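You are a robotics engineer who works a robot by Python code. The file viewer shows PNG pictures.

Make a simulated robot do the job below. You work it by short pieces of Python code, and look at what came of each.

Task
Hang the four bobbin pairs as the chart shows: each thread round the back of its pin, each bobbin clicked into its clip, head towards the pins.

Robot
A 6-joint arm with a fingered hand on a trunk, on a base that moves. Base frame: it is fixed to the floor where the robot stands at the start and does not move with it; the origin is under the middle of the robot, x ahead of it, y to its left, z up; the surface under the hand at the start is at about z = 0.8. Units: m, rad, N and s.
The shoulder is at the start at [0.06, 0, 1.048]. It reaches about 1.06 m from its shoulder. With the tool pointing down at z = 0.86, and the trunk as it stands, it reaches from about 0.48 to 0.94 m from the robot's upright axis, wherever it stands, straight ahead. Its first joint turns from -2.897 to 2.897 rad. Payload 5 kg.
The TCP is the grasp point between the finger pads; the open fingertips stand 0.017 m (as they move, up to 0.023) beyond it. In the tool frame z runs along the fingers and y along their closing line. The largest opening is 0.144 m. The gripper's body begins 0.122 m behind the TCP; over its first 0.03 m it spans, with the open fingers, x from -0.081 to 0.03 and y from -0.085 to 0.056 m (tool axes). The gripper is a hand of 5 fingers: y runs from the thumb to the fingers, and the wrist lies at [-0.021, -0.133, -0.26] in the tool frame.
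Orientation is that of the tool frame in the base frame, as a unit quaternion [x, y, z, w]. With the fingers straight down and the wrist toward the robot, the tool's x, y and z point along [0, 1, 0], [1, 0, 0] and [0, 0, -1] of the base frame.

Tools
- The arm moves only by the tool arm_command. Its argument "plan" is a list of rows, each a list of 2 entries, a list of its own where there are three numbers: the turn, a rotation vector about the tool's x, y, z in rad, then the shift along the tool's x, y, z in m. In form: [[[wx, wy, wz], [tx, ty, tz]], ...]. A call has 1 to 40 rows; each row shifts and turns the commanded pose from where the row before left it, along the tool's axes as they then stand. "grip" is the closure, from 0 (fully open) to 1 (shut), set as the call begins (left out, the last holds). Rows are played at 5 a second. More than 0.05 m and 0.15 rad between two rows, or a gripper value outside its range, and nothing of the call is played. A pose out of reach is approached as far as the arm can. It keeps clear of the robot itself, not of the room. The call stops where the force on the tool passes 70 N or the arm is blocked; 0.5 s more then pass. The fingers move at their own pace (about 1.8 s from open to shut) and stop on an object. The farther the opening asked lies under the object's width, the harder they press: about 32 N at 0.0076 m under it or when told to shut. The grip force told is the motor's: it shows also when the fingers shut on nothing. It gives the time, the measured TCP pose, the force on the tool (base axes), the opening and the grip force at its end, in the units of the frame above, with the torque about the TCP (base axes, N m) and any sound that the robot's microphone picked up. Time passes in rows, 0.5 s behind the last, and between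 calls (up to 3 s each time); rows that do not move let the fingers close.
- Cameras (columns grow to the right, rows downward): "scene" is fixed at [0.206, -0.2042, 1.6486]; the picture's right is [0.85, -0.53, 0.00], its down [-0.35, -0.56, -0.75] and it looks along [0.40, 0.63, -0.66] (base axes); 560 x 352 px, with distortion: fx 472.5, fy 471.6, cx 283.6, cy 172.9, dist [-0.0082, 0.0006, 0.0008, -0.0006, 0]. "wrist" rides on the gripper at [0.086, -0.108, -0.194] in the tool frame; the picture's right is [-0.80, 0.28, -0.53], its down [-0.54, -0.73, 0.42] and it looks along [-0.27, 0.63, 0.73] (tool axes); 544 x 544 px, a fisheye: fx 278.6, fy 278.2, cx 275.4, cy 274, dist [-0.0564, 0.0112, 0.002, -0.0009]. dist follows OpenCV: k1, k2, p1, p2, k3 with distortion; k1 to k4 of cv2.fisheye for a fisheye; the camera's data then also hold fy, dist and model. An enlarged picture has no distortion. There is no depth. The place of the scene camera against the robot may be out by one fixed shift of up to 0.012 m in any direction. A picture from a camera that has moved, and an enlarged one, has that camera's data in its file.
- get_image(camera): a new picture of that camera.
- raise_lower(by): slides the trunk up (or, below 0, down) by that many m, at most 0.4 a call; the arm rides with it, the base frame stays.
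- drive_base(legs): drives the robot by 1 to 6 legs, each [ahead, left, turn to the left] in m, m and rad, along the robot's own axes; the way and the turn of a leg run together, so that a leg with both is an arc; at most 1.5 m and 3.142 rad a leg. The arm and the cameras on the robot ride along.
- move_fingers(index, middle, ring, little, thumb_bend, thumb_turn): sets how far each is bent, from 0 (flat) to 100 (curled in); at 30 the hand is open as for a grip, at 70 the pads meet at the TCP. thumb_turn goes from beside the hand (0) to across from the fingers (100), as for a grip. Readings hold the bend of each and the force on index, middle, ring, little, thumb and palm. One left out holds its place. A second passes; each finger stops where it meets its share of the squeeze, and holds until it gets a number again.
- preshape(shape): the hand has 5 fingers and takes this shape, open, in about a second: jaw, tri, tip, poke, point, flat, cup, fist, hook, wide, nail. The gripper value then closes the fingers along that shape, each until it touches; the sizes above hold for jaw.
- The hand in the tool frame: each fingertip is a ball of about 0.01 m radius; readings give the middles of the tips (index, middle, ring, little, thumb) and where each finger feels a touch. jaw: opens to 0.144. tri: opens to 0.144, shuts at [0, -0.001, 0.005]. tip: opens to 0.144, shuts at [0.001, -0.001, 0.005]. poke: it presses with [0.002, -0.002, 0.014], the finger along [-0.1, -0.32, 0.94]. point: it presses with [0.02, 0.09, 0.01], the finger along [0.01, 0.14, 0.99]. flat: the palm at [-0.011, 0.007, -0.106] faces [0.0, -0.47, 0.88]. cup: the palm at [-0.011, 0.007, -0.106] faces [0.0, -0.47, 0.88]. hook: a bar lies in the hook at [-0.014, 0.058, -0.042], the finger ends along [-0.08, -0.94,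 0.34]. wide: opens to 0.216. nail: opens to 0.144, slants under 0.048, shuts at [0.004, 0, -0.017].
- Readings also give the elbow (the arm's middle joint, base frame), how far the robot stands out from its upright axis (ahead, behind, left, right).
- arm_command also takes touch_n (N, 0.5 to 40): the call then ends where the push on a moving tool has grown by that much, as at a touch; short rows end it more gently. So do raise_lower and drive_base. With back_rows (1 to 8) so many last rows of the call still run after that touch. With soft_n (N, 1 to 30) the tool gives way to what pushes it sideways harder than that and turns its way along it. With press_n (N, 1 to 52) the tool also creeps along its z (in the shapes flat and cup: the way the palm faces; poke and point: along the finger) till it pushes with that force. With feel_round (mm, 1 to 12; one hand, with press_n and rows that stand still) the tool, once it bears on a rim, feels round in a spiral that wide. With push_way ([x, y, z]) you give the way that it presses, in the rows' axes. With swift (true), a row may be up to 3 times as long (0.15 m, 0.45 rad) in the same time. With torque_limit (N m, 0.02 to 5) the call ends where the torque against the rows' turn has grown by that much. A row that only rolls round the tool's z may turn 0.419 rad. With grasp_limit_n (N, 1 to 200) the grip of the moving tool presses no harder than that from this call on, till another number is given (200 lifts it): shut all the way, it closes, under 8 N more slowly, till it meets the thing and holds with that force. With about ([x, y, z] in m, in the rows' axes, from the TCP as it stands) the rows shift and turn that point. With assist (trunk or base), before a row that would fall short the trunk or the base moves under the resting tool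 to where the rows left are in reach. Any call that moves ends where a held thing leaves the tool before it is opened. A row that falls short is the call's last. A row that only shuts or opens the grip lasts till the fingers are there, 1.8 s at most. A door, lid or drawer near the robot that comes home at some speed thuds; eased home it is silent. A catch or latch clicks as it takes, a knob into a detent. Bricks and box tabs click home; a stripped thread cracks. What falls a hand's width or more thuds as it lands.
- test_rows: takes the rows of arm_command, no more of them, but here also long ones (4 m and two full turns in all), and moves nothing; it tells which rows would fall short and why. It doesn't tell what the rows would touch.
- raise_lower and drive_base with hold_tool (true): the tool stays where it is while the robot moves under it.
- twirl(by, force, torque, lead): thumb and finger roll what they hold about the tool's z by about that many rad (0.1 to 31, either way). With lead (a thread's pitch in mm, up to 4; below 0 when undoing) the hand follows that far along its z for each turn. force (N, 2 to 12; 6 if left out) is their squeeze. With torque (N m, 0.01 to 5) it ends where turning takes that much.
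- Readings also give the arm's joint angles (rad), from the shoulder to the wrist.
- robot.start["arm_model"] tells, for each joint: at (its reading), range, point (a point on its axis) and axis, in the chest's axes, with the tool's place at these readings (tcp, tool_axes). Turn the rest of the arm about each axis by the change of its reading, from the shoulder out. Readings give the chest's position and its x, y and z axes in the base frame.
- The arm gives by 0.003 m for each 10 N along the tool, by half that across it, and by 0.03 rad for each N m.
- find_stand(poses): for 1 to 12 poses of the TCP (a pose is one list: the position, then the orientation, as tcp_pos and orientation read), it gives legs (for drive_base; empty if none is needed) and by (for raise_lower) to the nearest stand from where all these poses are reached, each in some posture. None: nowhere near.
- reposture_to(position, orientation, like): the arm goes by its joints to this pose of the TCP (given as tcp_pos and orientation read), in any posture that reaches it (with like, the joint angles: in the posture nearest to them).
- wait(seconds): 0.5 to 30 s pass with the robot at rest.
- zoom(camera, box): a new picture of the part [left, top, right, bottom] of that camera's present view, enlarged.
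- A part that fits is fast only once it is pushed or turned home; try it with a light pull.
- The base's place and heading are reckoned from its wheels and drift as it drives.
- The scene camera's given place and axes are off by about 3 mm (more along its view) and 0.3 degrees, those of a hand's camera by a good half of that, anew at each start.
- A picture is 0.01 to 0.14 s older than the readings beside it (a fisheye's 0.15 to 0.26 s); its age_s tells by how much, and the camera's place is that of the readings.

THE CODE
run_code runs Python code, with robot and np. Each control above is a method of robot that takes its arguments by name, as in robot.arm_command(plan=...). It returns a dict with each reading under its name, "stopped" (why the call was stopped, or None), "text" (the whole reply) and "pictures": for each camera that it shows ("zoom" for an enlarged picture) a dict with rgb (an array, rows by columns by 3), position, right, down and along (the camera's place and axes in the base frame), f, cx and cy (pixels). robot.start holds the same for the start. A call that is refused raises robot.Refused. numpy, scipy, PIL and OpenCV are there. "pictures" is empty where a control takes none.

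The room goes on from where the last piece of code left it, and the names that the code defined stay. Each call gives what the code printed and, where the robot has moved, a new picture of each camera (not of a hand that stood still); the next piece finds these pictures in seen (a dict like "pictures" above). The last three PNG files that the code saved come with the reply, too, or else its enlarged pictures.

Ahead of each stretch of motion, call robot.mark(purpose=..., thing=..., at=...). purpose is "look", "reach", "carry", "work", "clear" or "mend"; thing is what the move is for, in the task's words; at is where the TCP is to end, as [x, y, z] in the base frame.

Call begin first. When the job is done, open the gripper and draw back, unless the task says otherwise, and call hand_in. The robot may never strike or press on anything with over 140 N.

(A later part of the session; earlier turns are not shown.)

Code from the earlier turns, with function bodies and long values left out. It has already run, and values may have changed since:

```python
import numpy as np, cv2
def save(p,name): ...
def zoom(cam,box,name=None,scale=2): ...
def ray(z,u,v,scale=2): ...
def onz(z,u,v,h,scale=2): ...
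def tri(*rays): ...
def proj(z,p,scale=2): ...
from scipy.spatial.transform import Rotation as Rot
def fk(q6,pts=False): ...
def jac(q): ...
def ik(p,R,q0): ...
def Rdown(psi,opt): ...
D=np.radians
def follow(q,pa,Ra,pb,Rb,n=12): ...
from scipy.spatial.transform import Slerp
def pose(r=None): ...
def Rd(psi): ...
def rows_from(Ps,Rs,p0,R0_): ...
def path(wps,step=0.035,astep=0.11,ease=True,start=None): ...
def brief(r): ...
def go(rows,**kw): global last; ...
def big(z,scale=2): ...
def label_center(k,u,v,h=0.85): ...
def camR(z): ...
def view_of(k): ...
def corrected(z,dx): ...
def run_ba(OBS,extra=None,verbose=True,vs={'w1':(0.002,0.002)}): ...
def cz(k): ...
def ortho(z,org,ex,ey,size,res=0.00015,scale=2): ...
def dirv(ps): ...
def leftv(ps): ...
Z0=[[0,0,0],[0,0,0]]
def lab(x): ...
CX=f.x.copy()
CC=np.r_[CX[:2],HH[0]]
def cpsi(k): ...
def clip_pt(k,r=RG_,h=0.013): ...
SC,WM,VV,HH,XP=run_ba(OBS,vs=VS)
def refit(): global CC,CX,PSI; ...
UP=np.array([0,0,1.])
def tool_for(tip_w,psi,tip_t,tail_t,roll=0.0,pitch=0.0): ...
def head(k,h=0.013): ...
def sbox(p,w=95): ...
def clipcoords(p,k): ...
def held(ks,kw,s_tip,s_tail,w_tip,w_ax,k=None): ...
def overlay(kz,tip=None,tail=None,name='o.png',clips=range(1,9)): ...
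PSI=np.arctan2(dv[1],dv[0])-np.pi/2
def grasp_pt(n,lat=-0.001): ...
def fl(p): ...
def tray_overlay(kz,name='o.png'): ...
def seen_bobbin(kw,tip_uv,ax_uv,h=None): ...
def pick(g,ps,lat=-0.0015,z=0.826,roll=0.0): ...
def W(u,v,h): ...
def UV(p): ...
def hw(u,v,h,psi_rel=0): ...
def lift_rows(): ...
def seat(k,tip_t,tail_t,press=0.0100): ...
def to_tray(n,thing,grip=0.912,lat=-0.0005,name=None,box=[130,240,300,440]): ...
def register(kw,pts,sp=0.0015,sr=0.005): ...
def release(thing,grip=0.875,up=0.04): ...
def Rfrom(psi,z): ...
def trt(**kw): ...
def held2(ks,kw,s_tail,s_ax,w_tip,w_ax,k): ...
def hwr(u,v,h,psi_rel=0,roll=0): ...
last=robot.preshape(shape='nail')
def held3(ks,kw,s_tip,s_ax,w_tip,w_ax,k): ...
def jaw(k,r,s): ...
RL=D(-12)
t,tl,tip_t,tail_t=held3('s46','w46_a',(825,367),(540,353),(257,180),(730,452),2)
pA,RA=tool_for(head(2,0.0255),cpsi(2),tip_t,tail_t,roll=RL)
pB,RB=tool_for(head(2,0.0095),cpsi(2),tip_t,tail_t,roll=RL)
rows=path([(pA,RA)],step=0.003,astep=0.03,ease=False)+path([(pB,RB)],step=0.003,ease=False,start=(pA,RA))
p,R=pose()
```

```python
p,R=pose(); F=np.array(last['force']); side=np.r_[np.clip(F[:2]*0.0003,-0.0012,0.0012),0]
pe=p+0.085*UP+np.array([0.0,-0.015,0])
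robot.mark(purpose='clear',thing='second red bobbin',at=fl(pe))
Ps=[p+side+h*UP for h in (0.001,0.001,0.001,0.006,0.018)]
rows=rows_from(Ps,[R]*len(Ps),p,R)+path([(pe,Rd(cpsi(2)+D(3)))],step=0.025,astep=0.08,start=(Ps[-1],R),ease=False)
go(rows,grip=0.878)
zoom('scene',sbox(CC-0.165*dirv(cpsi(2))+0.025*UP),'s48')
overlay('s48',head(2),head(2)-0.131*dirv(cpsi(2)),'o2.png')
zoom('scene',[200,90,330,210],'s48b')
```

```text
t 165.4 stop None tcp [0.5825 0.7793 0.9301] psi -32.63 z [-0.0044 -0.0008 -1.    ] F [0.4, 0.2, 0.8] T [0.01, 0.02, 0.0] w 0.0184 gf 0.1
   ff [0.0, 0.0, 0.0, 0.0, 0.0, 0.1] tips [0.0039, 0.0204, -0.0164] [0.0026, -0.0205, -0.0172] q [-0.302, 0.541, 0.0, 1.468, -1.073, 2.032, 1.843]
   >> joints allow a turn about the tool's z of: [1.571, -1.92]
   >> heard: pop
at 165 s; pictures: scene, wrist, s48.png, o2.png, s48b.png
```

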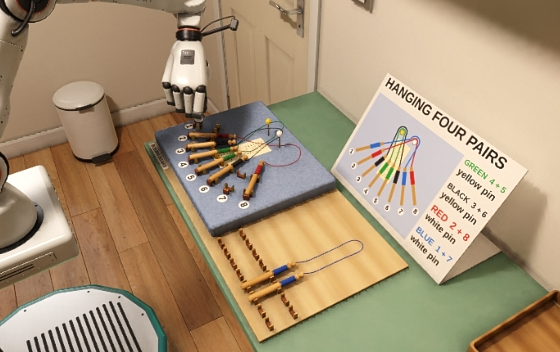

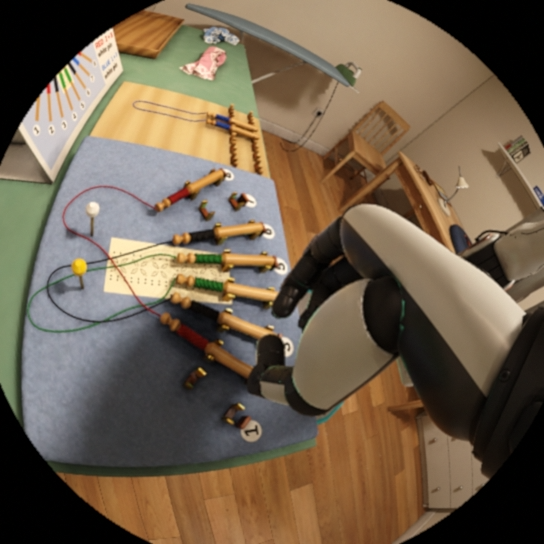

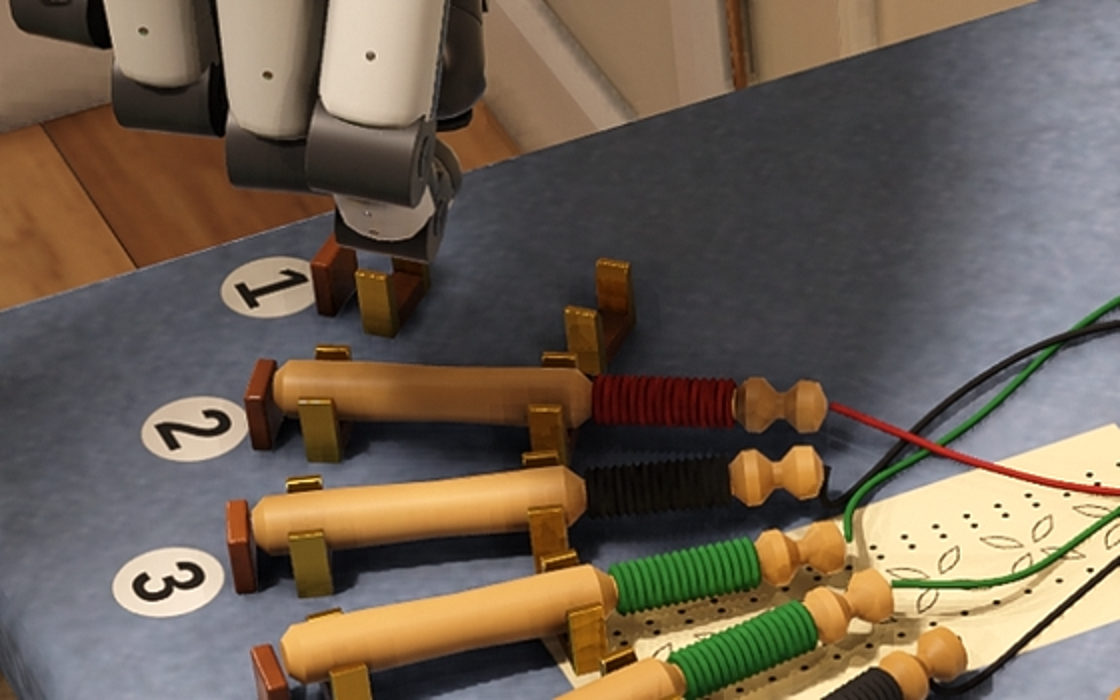

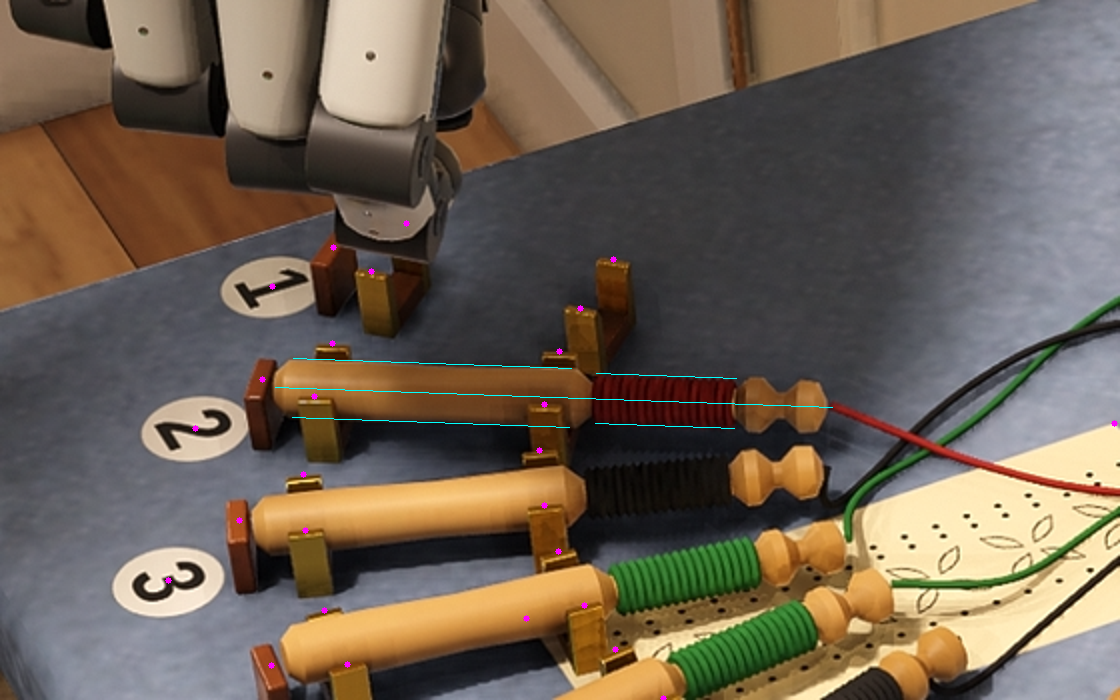

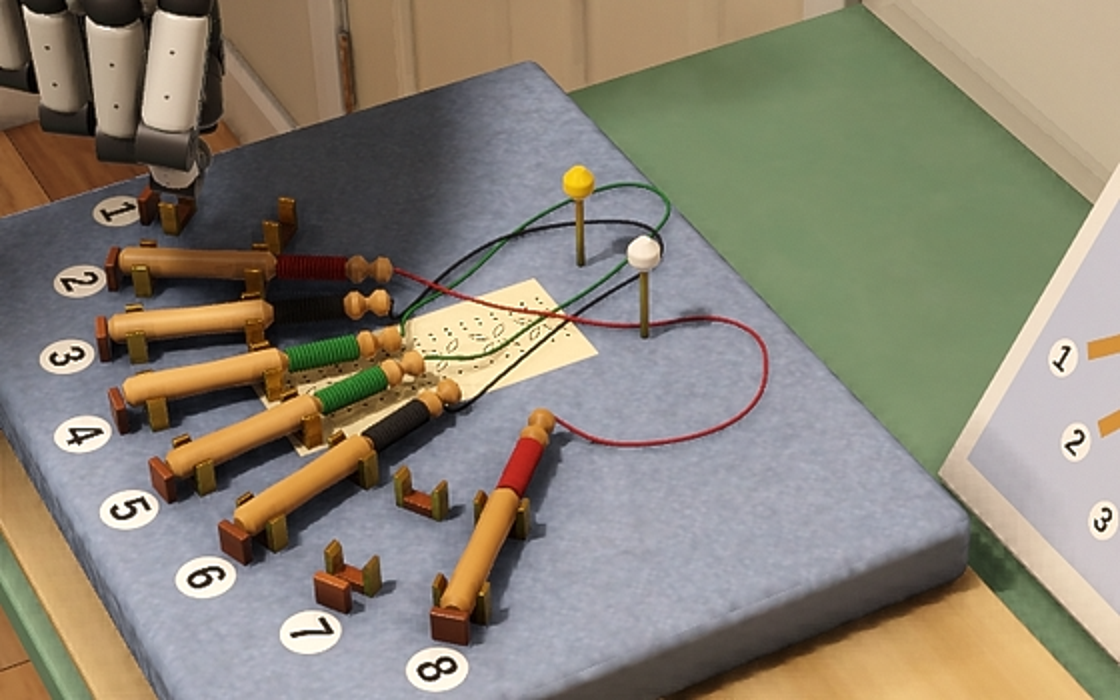

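```python
NT=np.array([0.092,-0.0015,0.009]); NL=np.array([-0.039,-0.0005,0.009])
PT=np.array([0.093,-0.001,0.018]); PL=np.array([-0.038,-0.001,0.018])
pH,RH=tool_for(head(2,0.032)+0.0012*leftv(cpsi(2)),cpsi(2),PT,PL)
robot.mark(purpose='mend',thing='red bobbin in clip 2, press home again',at=fl(pH-0.02*UP))
last=robot.preshape(shape='tip'); brief(last)
go(path([(pH,RH)],step=0.006,astep=0.05),grip=1.0,grasp_limit_n=20)
zoom('wrist',[150,240,310,400],'w49_a'); zoom('scene',sbox(CC-0.165*dirv(cpsi(2))+0.025*UP),'s49')
overlay('w49_a',head(2),head(2)-0.131*dirv(cpsi(2)),'o.png')
```

```text
t 166.3 stop None tcp [0.5827 0.779  0.9306] psi -32.63 z [-0.0044 -0.0008 -1.    ] F [-0.6, 0.1, 0.4] T [0.02, 0.0, 0.03] w 0.1399 gf 0.1
   ff [0.1, 0.0, 0.0, 0.0, 0.0, 0.0] tips [0.0002, 0.0804, 0.0038] [0.0012, -0.0815, 0.0027] q [-0.302, 0.541, 0.0, 1.468, -1.073, 2.032, 1.841]
t 168.6 stop None tcp [0.5841 0.7958 0.8959] psi -35.75 z [-0.0044 -0.0007 -1.    ] F [-0.7, -0.3, -0.1] T [-0.02, 0.0, 0.0] w 0.0731 gf 0.0
   ff [0.0, 0.0, 0.0, 0.0, 0.0, 0.0] tips [0.0, 0.0453, 0.0071] [0.0, -0.0482, 0.0033] q [-0.316, 0.611, 0.0, 1.447, -1.019, 2.0, 1.936]
   >> joints allow a turn about the tool's z of: [1.396, -2.094]
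at 170 s; pictures: scene, wrist, w49_a.png, s49.png, o.png
```

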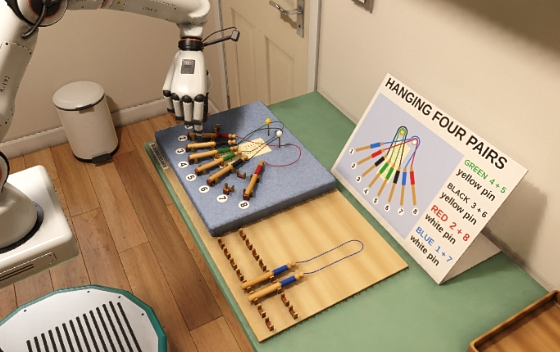

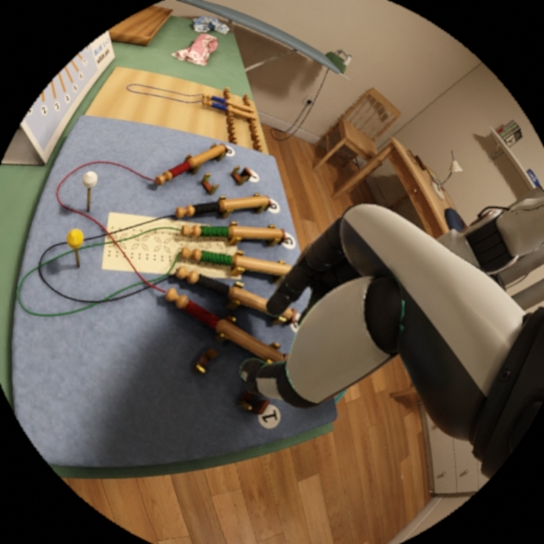

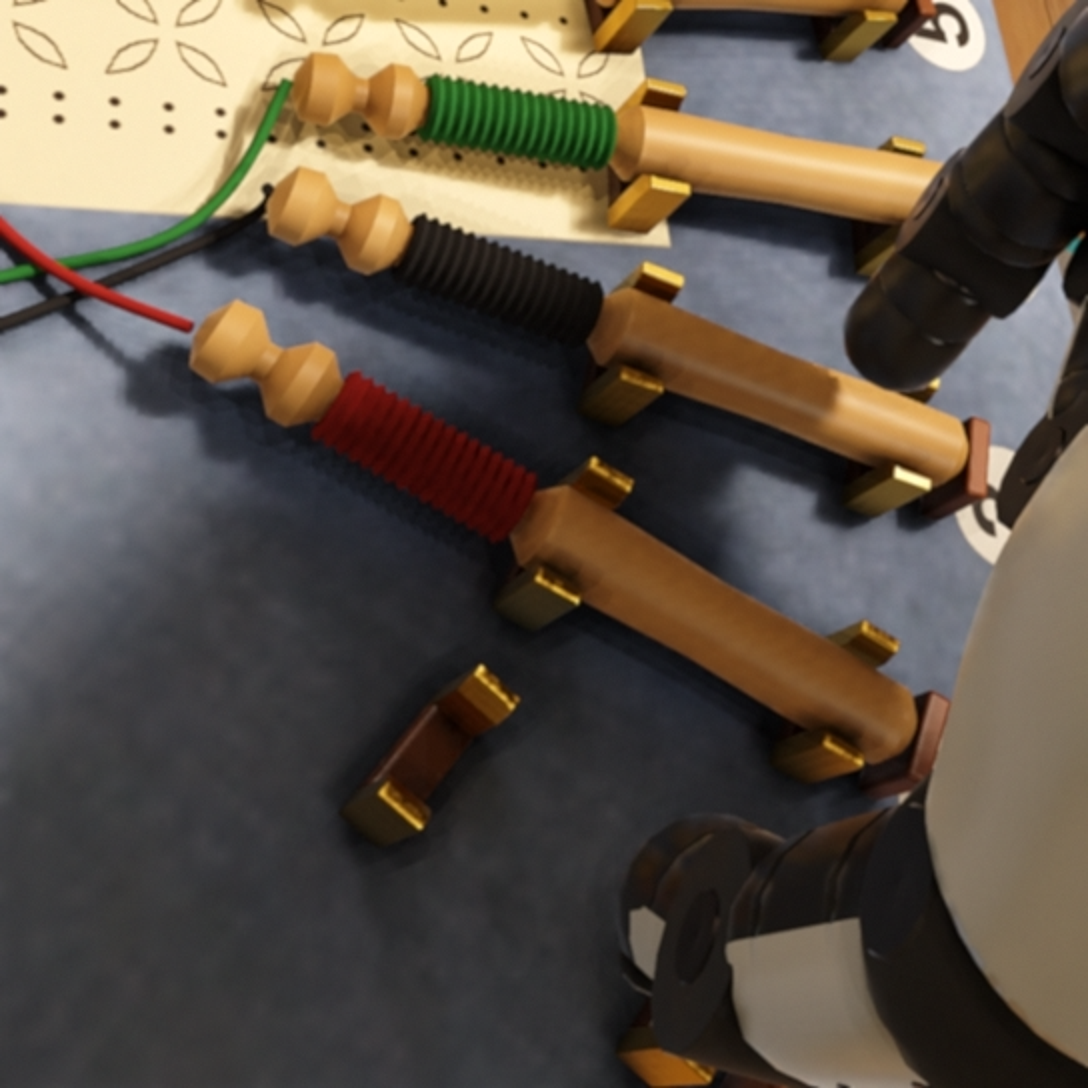

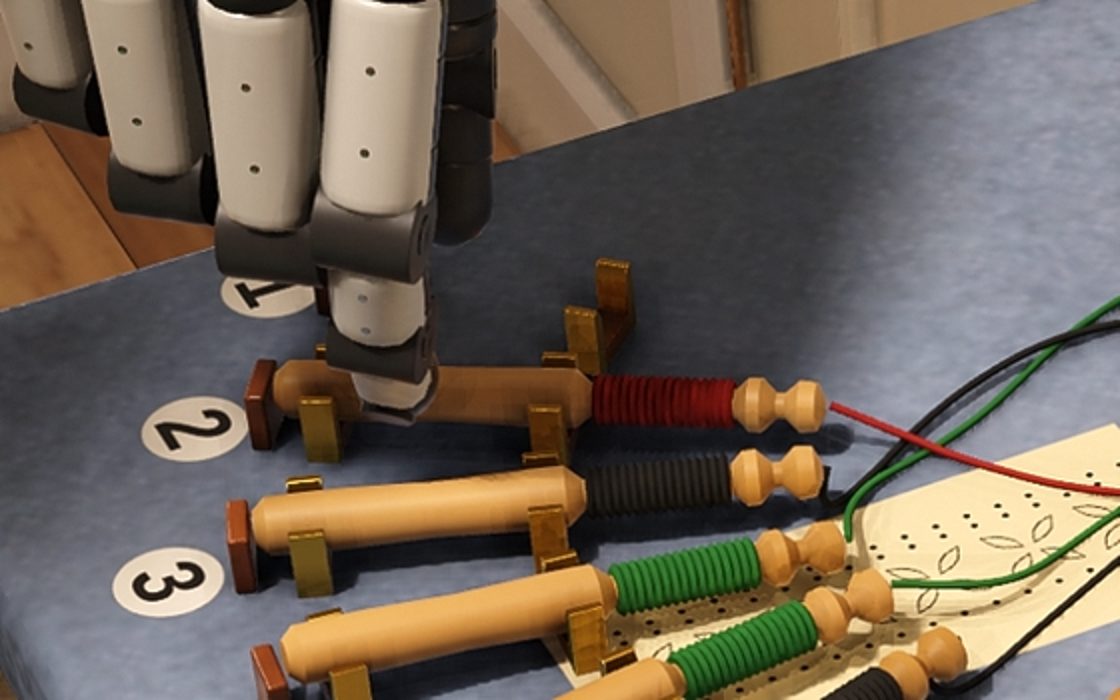

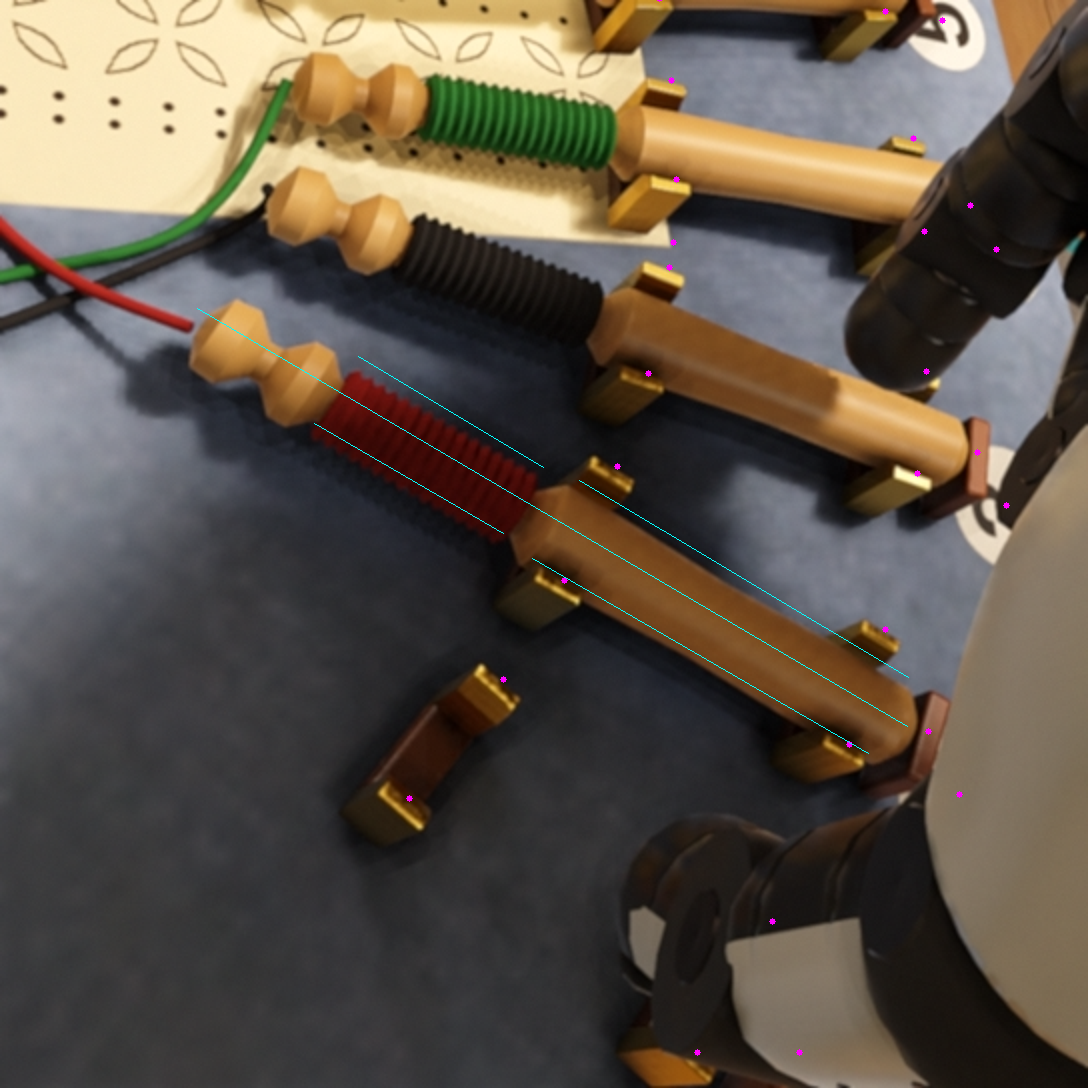

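```python
m=register('w49_a',[(jaw(2,.169,1),(558,583)),(jaw(2,.169,-1),(612,473)),(jaw(2,.223,1),(842,749)),(jaw(2,.223,-1),(880,636)),(jaw(1,.169,-1),(497,686)),(jaw(1,.169,1),(402,805)),(jaw(3,.169,-1),(663,274)),(jaw(4,.169,1),(670,184))])
z=cz('w49_a'); h0=CC[2]+0.013
a=onz(z,192,328,h0); b=onz(z,880,718,h0); print(clipcoords(a,2),clipcoords(b,2))
c=m(CC-0.196*dirv(cpsi(2))+0.013*UP); p,R=pose(); print('press point in tool',R.T@(c-p))
go([Z0],grip=1.0,grasp_limit_n=200)
```

```text
view corr [ 0.0005 -0.0006 -0.0003  0.0017  0.0017 -0.0003] res [-0.   1.  -0.3 -0.4  0.4  0.5 -0.2 -0.5 -0.1 -0.4  0.  -0.1  0.2 -0.7  0.1  0.5]
[0.1043 0.0018 0.013 ] [ 0.2305 -0.0002  0.013 ]
press point in tool [0.0009 0.0001 0.0374]
t 171.4 stop None tcp [0.5841 0.7957 0.8959] psi -35.75 z [-0.0044 -0.0007 -1.    ] F [0.2, -0.1, -0.7] T [-0.02, -0.01, 0.0] w 0.0001 gf 32.0
   ff [0.0, 0.1, 0.1, 0.0, 0.0, 0.0] tips [0.0044, 0.0061, 0.0062] [0.0012, -0.0098, 0.0044] q [-0.316, 0.611, 0.0, 1.447, -1.019, 2.0, 1.936]
   >> mean force: [-0.04, 0.1, 0.03]
   >> joints allow a turn about the tool's z of: [1.396, -2.094]
at 171 s; pictures: scene, wrist
```

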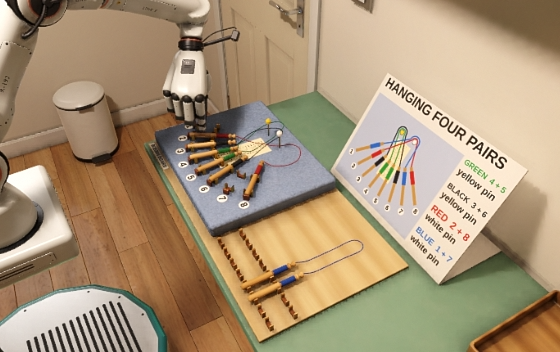

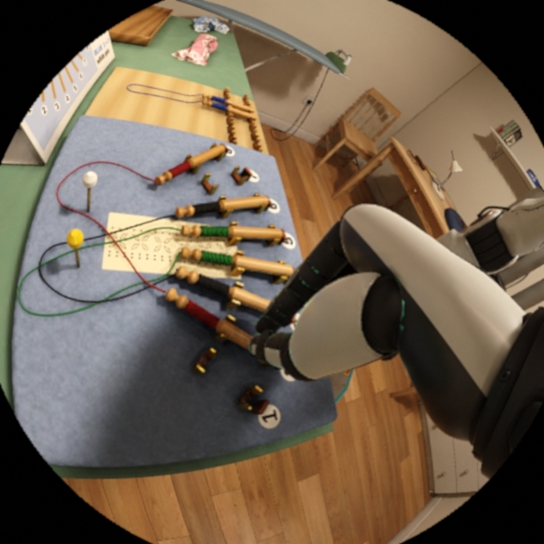

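```python
p,R=pose()
q=p+R@np.array([-0.0015,0.0026,0.0])
robot.mark(purpose='work',thing='red bobbin, click into clip 2',at=fl(q-0.02*UP))
Ps=[q-h*UP for h in (0.005,0.010,0.014,0.017,0.019,0.021,0.0225,0.024)]
go(rows_from(Ps,[R]*len(Ps),p,R),touch_n=11)
zoom('wrist',[150,240,310,400],'w50_a'); zoom('scene',sbox(CC-0.165*dirv(cpsi(2))+0.025*UP),'s50')
```

```text
t 173.5 stop stopped in row 8: the force on the tool changed by as much as was asked; the commanded pose now lies on the row's line, as far along as the tool got tcp [0.5815 0.7955 0.8813] psi -35.75 z [-0.0006 -0.0019 -1.    ] F [0.5, -1.1, 3.6] T [-0.01, -0.02, 0.0] w 0.0001 gf 32.3
   ff [0.1, 0.0, 0.0, 0.1, 0.0, 0.1] tips [0.0027, 0.0053, 0.0066] [-0.0008, -0.008, 0.0028] q [-0.319, 0.62, 0.0, 1.473, -0.993, 1.95, 1.981]
   >> joints allow a turn about the tool's z of: [1.396, -2.094]
   >> heard: snap
   >> stopped in row 8: the force on the tool changed by as much as was asked; the commanded pose now lies on the row's line, as far along as the tool got
at 173 s; pictures: scene, wrist, w50_a.png, s50.png
```

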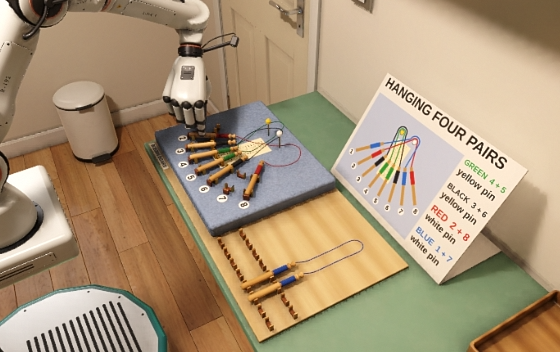

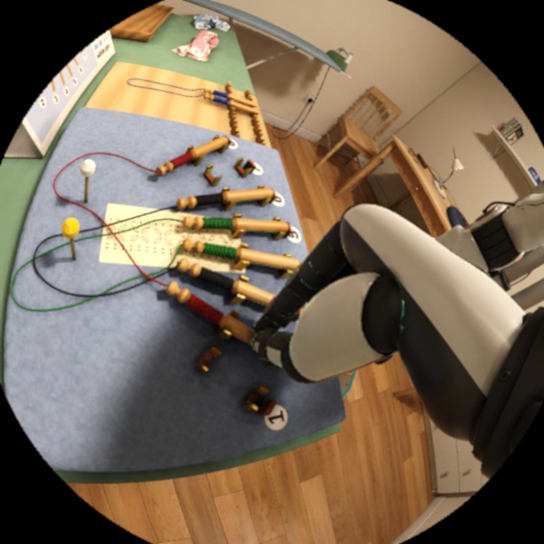

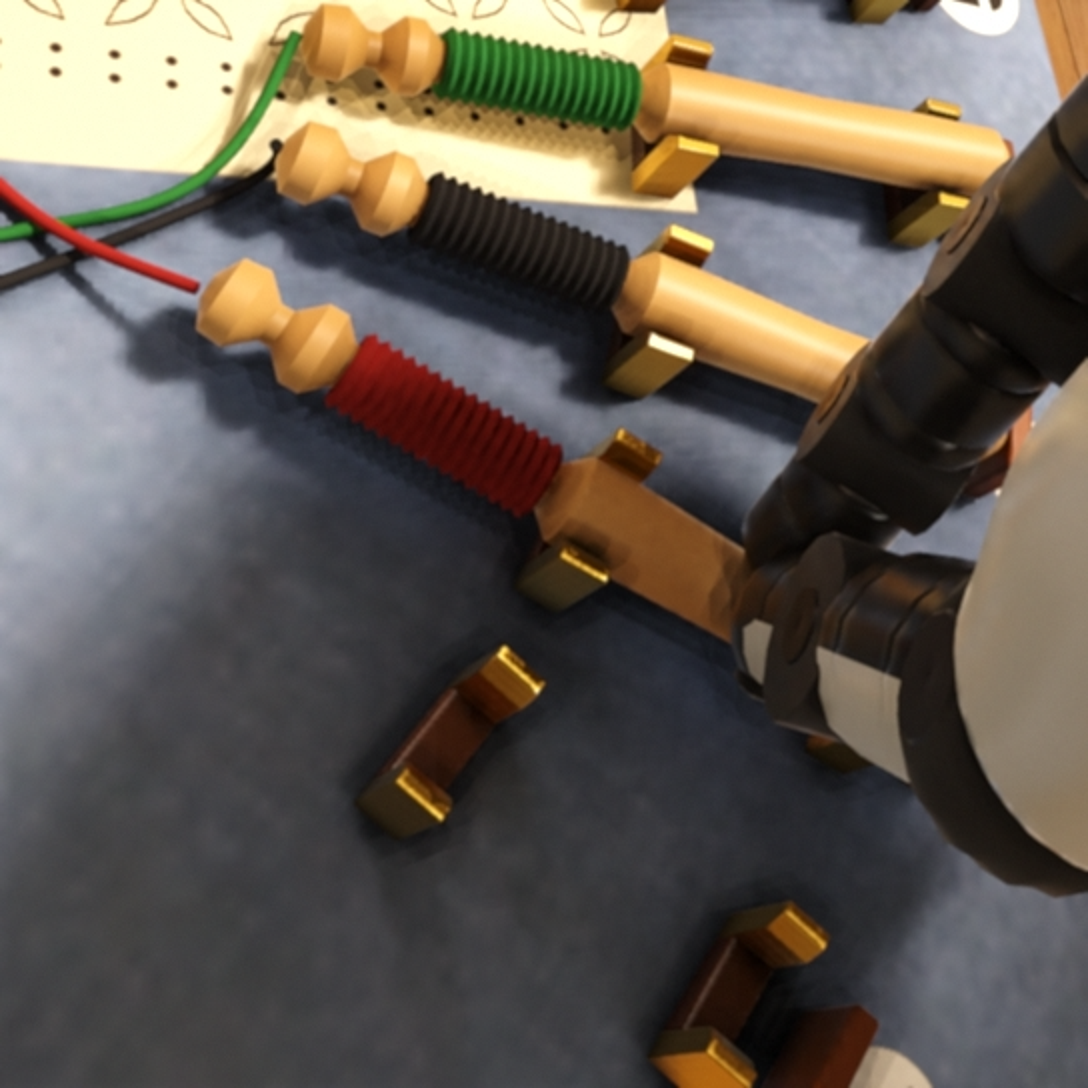

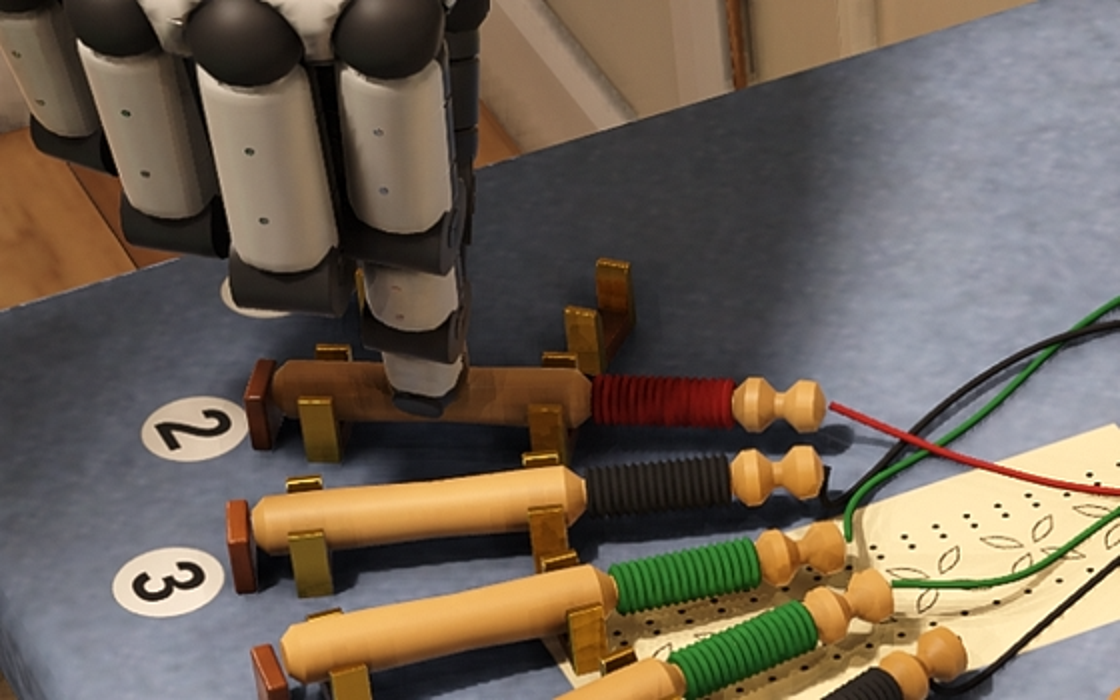

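```python
g=grasp_pt('blue2',-0.0005); p,R=pose()
robot.mark(purpose='reach',thing='right blue bobbin',at=fl([g[0],g[1],0.828]))
rows,st=lift_rows()
mid=(p+g)/2; mid[2]=0.935
wps=[(mid,Slerp([0,1],Rot.from_matrix(np.array([R,Rd(PSI)])))(0.6).as_matrix()),([g[0]+0.002,g[1]+0.02,0.895],Rd(PSI)),([g[0],g[1],0.853],Rd(PSI))]
rows=rows+path(wps,step=0.04,start=st); print(len(rows), g)
go(rows,grip=0.905)
zoom('wrist',[130,240,300,440],'w51_a'); tray_overlay('w51_a','w51_a.png')
zoom('scene',[200,200,380,330],'s51')
```

```text
19 [0.4803 0.2862 0.8202]
t 178.5 stop None tcp [0.4789 0.2851 0.8498] psi -3.44 z [-0.0019  0.0041 -1.    ] F [0.1, 0.5, 0.4] T [0.02, 0.02, 0.0] w 0.0132 gf 0.1
   ff [0.0, 0.1, 0.0, 0.0, 0.0, 0.0] tips [0.0008, 0.0168, 0.0061] [0.0007, -0.0185, 0.0031] q [0.648, 0.4, 0.0, 1.911, -1.136, 0.782, 1.494]
   >> joints allow a turn about the tool's z of: [2.967, -0.524]
at 178 s; pictures: scene, wrist, w51_a.png, s51.png
```

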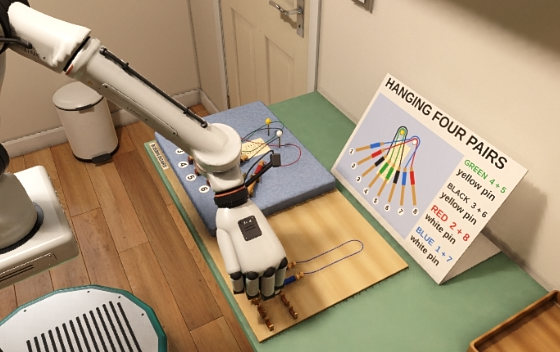

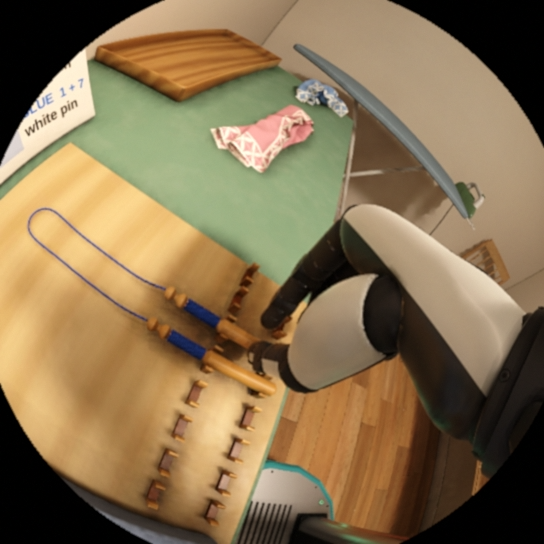

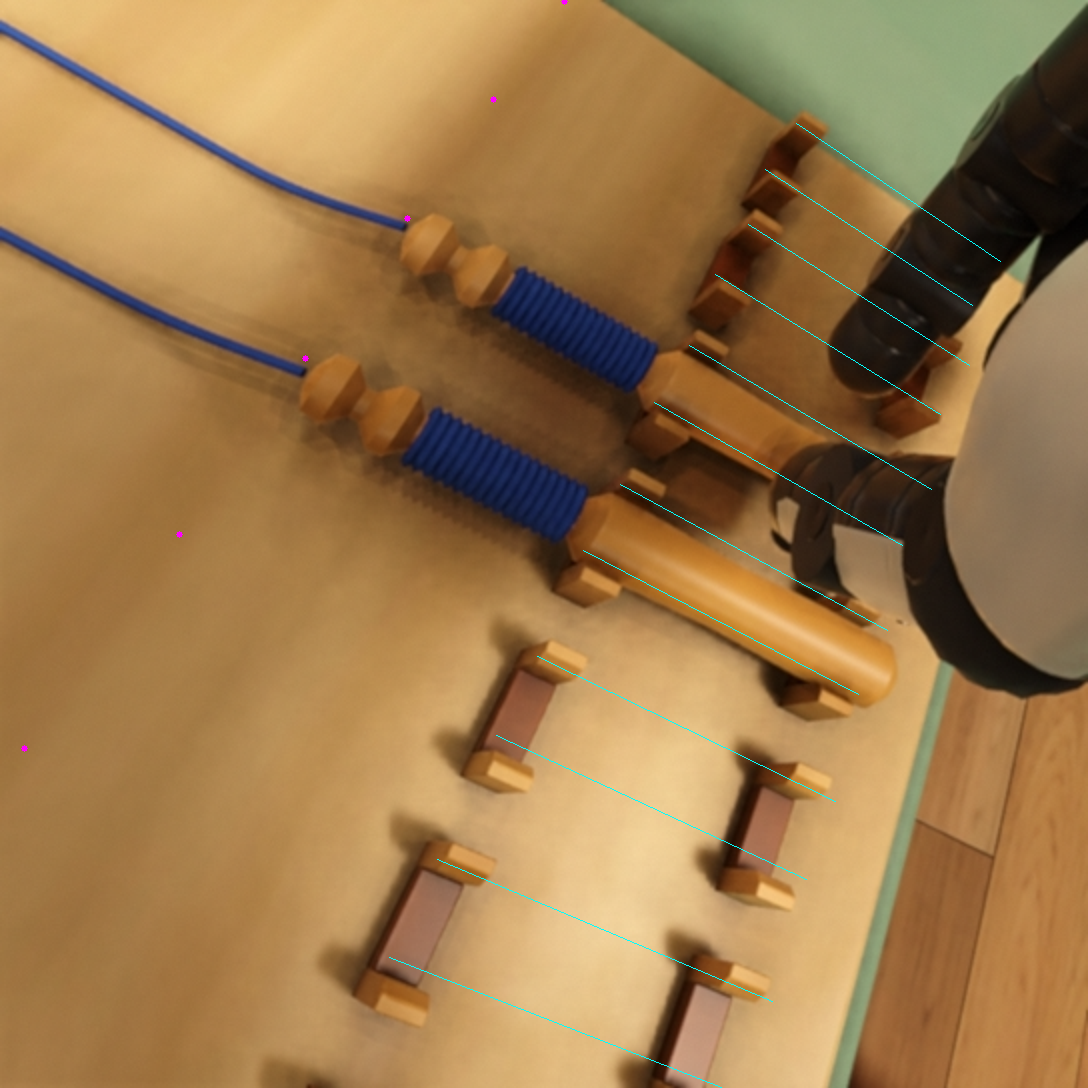

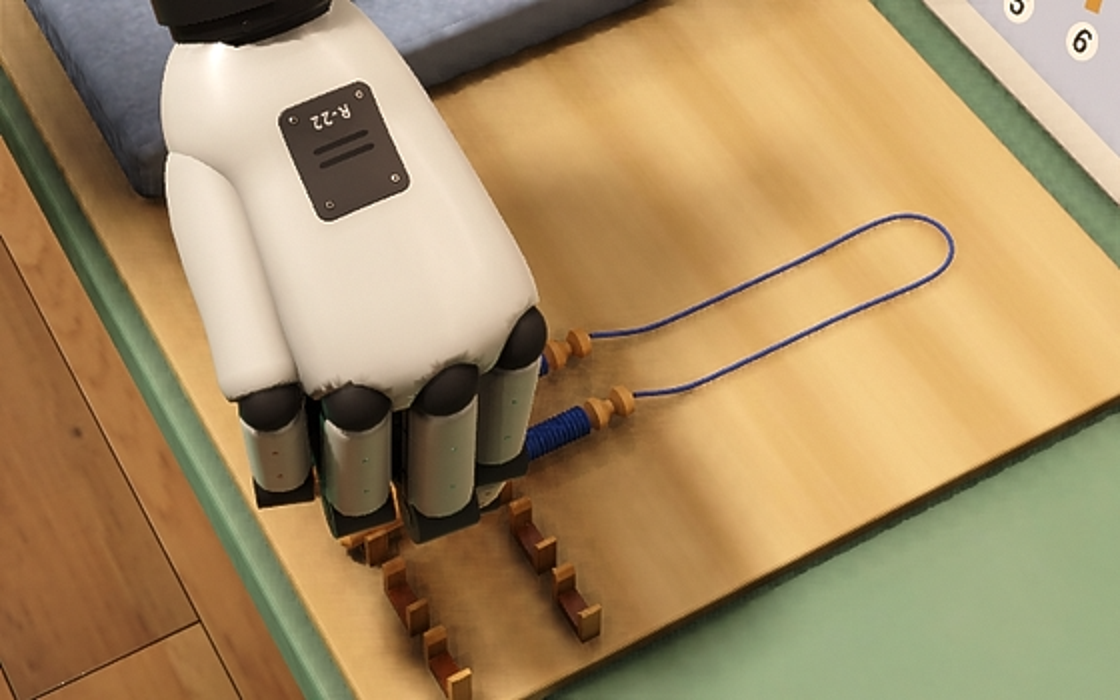

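```python
print(HH, np.degrees(PSI)); print({k:np.round(v,4) for k,v in XP.items() if k.startswith('t_')})
g,ps=seen_bobbin('w51_a',(405,229),(700,397),h=0.8202)
g1,ps1=seen_bobbin('w51_a',(303,373),(850,662),h=0.8202)
z=cz('s51')
print(onz(z,635,395,0.8202),onz(z,591,337,0.8202))
print(tri(ray(z,635,395),ray(cz('w51_a'),405,228)),tri(ray(z,591,337),ray(cz('w51_a'),304,372)))
pts=[(635,395),(660,393),(690,385),(750,358),(820,326),(890,297),(925,282),(946,265),(953,245),(942,225),(920,216),(895,216),(860,231),(790,265),(720,297),(670,320),(635,332),(591,337)]
P=np.array([onz(z,u,v,0.8202 if i in(0,len(pts)-1) else 0.8145 if i in (1,len(pts)-2) else 0.8085) for i,(u,v) in enumerate(pts)]); print('L',np.linalg.norm(np.diff(P,axis=0),axis=1).sum())
print(np.linalg.norm(head(7)-XP['t_blue1']),np.linalg.norm(head(7,0.036)-XP['t_blue1']))
```

```text
[0.8466 0.8201] -3.331372336324334
{'t_black1': array([0.5707, 0.2473, 0.8202]), 't_black2': array([0.5689, 0.2144, 0.8202]), 't_blue1': array([0.5747, 0.3143, 0.8201]), 't_blue2': array([0.5727, 0.2813, 0.8202]), 't_green1': array([0.5785, 0.3813, 0.8201]), 't_green2': array([0.5765, 0.3483, 0.8202]), 't_red1': array([0.5825, 0.4482, 0.8201]), 't_red2': array([0.5805, 0.4153, 0.8201])}
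tip [0.5719 0.2835 0.8202] psi -2.72 grasp [0.4795 0.2878 0.8202] in tool [ 0.0005 -0.0027  0.0296]
tip [0.5736 0.3169 0.8202] psi -3.20 grasp [0.4813 0.3221 0.8202] in tool [ 0.0002 -0.037   0.0297]
[0.5729 0.2817 0.8202] [0.574  0.315  0.8202]
(array([0.5726, 0.2825, 0.8192]), [0.0007057795185373643, 0.0007057795185372544]) (array([0.5741, 0.316 , 0.8188]), [0.0005551791054154314, 0.0005551791054153036])
L 0.3549631912031434
0.32713820101377666 0.3306994575515827
at 178 s; pictures: none, as the robot has not moved
```

```python
q=g+(-0.0018)*leftv(PSI); q[2]=0.8282; Rg=Rd(PSI)
go(path([(q+0.014*UP,Rg),(q,Rg)],step=0.005),touch_n=8)
go([Z0,Z0],grip=1.0,grasp_limit_n=15)
zoom('wrist',[150,240,310,400],'w52_a')
p,R=pose(); overlay('w52_a',p+R@NT,p+R@NL,'o.png',clips=[])
```

```text
t 180.3 stop None tcp [0.4796 0.2863 0.8301] psi -3.32 z [ 0.0002  0.006  -1.    ] F [-0.3, -0.8, 3.1] T [0.05, 0.01, -0.01] w 0.0133 gf 0.0
   ff [0.0, 0.0, 0.1, 0.0, 6.8, 0.0] tips [0.0008, 0.0168, 0.0061] [0.0, -0.0169, 0.0039] q [0.644, 0.433, 0.0, 1.92, -1.169, 0.754, 1.557]
   >> touch: [-, -, -, -, [0.0018, -0.0179, 0.0067]]
   >> joints allow a turn about the tool's z of: [2.967, -0.524]
t 181.6 stop None tcp [0.4795 0.2867 0.8301] psi -3.44 z [ 0.0001  0.004  -1.    ] F [0.7, 0.3, 3.4] T [-0.01, 0.0, -0.03] w 0.0059 gf 15.0
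   ff [14.6, 0.0, 0.0, 0.0, 14.8, 0.1] tips [0.0019, 0.0127, 0.0058] [0.0003, -0.0168, 0.005] q [0.644, 0.431, 0.0, 1.922, -1.171, 0.754, 1.56]
   >> mean force: [-0.03, -0.6, 3.63]
   >> touch: [[0.0024, 0.0054, 0.0067], -, -, -, [-0.0002, -0.0083, 0.0056]]
   >> joints allow a turn about the tool's z of: [2.967, -0.524]
at 182 s; pictures: scene, wrist, w52_a.png, o.png
```

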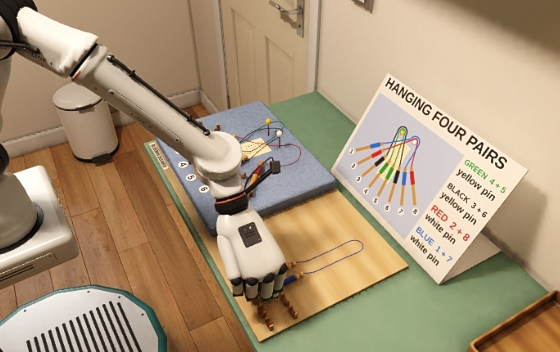

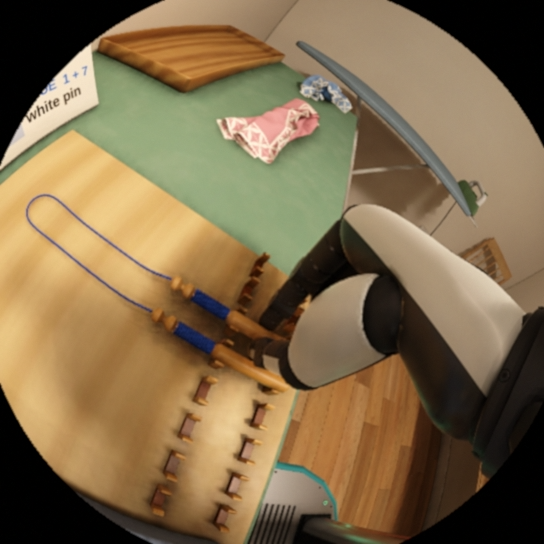

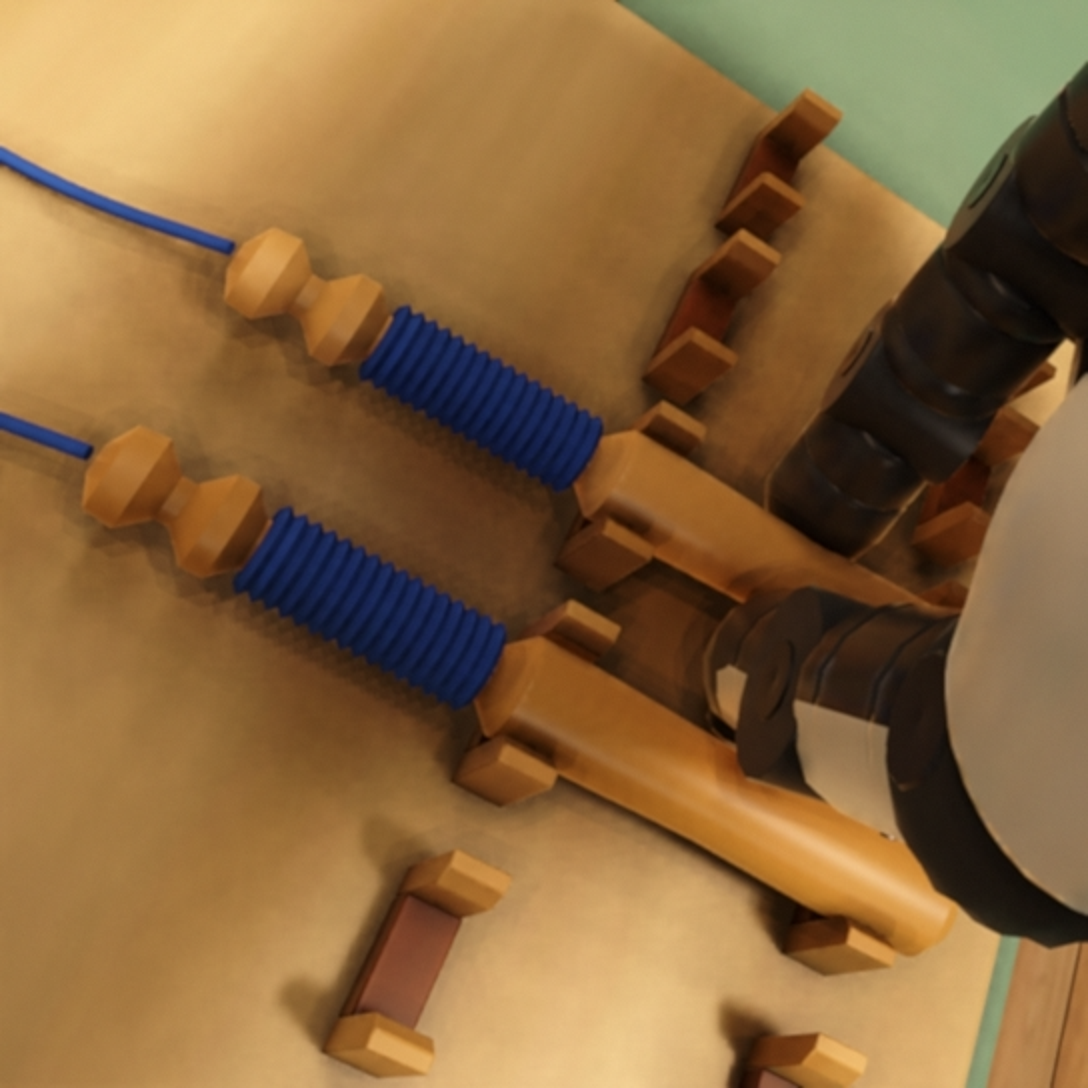

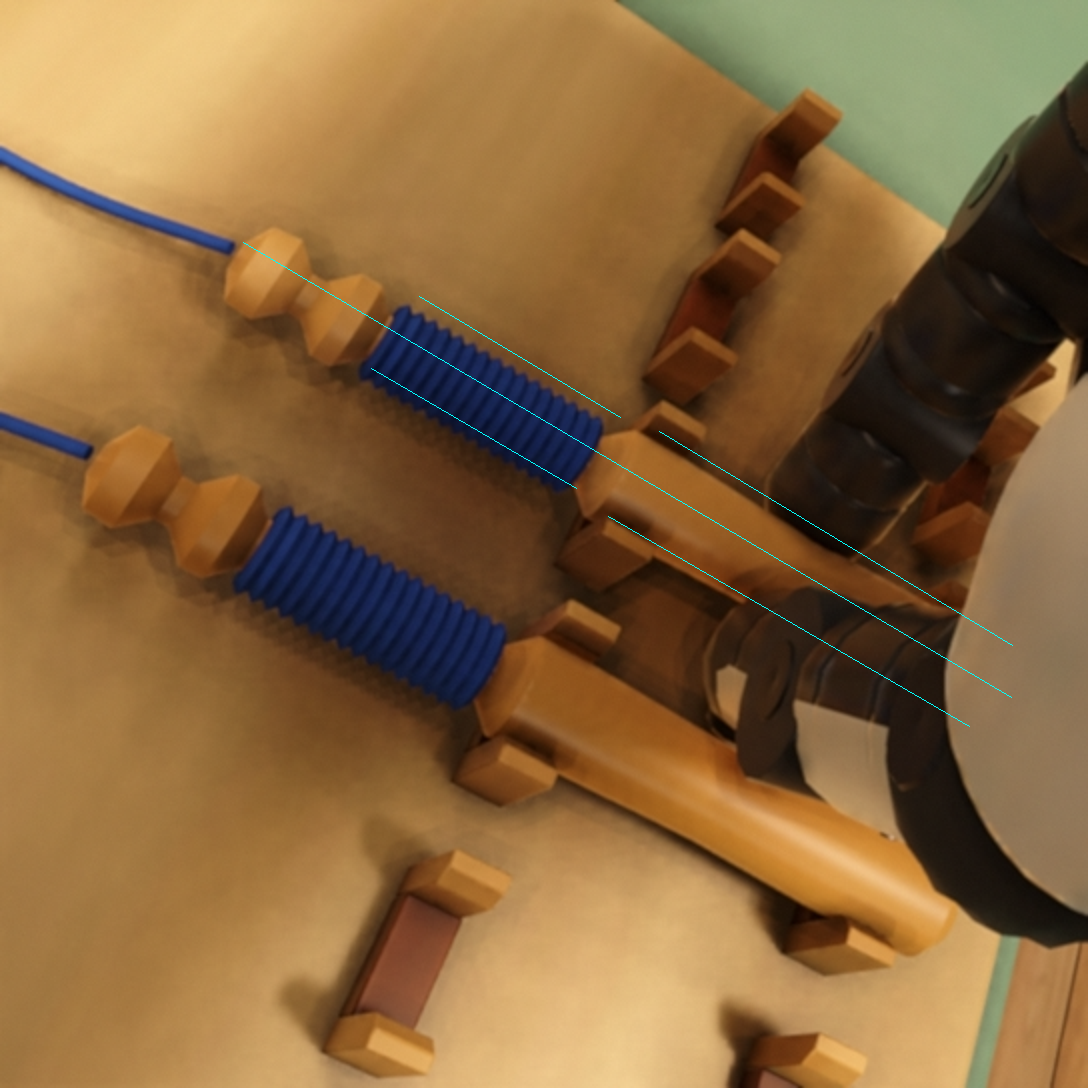

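```python
NT=np.array([0.0925,-0.002,0.0095]); NL=np.array([-0.0385,-0.0015,0.0095])
rows,st=lift_rows()
pH,RH=tool_for(head(7,0.035),cpsi(7),NT,NL)
print(UV(head(7)), np.degrees(cpsi(7)-CX[3]), np.degrees(PSI-CX[3]))
wps=[hw(-0.137,-0.345,0.042,5),hw(-0.112,-0.2,0.052,20),hw(-0.090,-0.078,0.047,31),(pH,RH)]
robot.mark(purpose='carry',thing='right blue bobbin to clip 7',at=fl(pH))
rows=rows+path(wps,step=0.028,start=st); print(len(rows))
go(rows)
zoom('wrist',[150,240,310,400],'w53_a'); zoom('scene',sbox(CC-0.165*dirv(cpsi(7))+0.025*UP),'s53')
p,R=pose(); overlay('w53_a',p+R@NT,p+R@NL,'o.png')
```

```text
[-0.087  -0.0554  0.013 ] 32.50024238990199 -0.006028129536780719
17
t 185.5 stop None tcp [0.5742 0.5836 0.8899] psi 28.85 z [-0.0004 -0.0063 -1.    ] F [-0.1, 1.3, 0.1] T [-0.02, -0.03, 0.01] w 0.0075 gf 15.0
   ff [14.5, 0.1, 0.1, 0.0, 14.1, 0.0] tips [0.0019, 0.0127, 0.0058] [0.0006, -0.0153, 0.004] q [0.07, 0.159, 0.0, 2.131, -1.136, 0.81, 1.482]
   >> touch: [[0.0016, 0.0058, 0.0064], -, -, -, [0.0009, -0.0071, 0.0058]]
   >> joints allow a turn about the tool's z of: [2.967, -0.524]
at 186 s; pictures: scene, wrist, w53_a.png, s53.png, o.png
```

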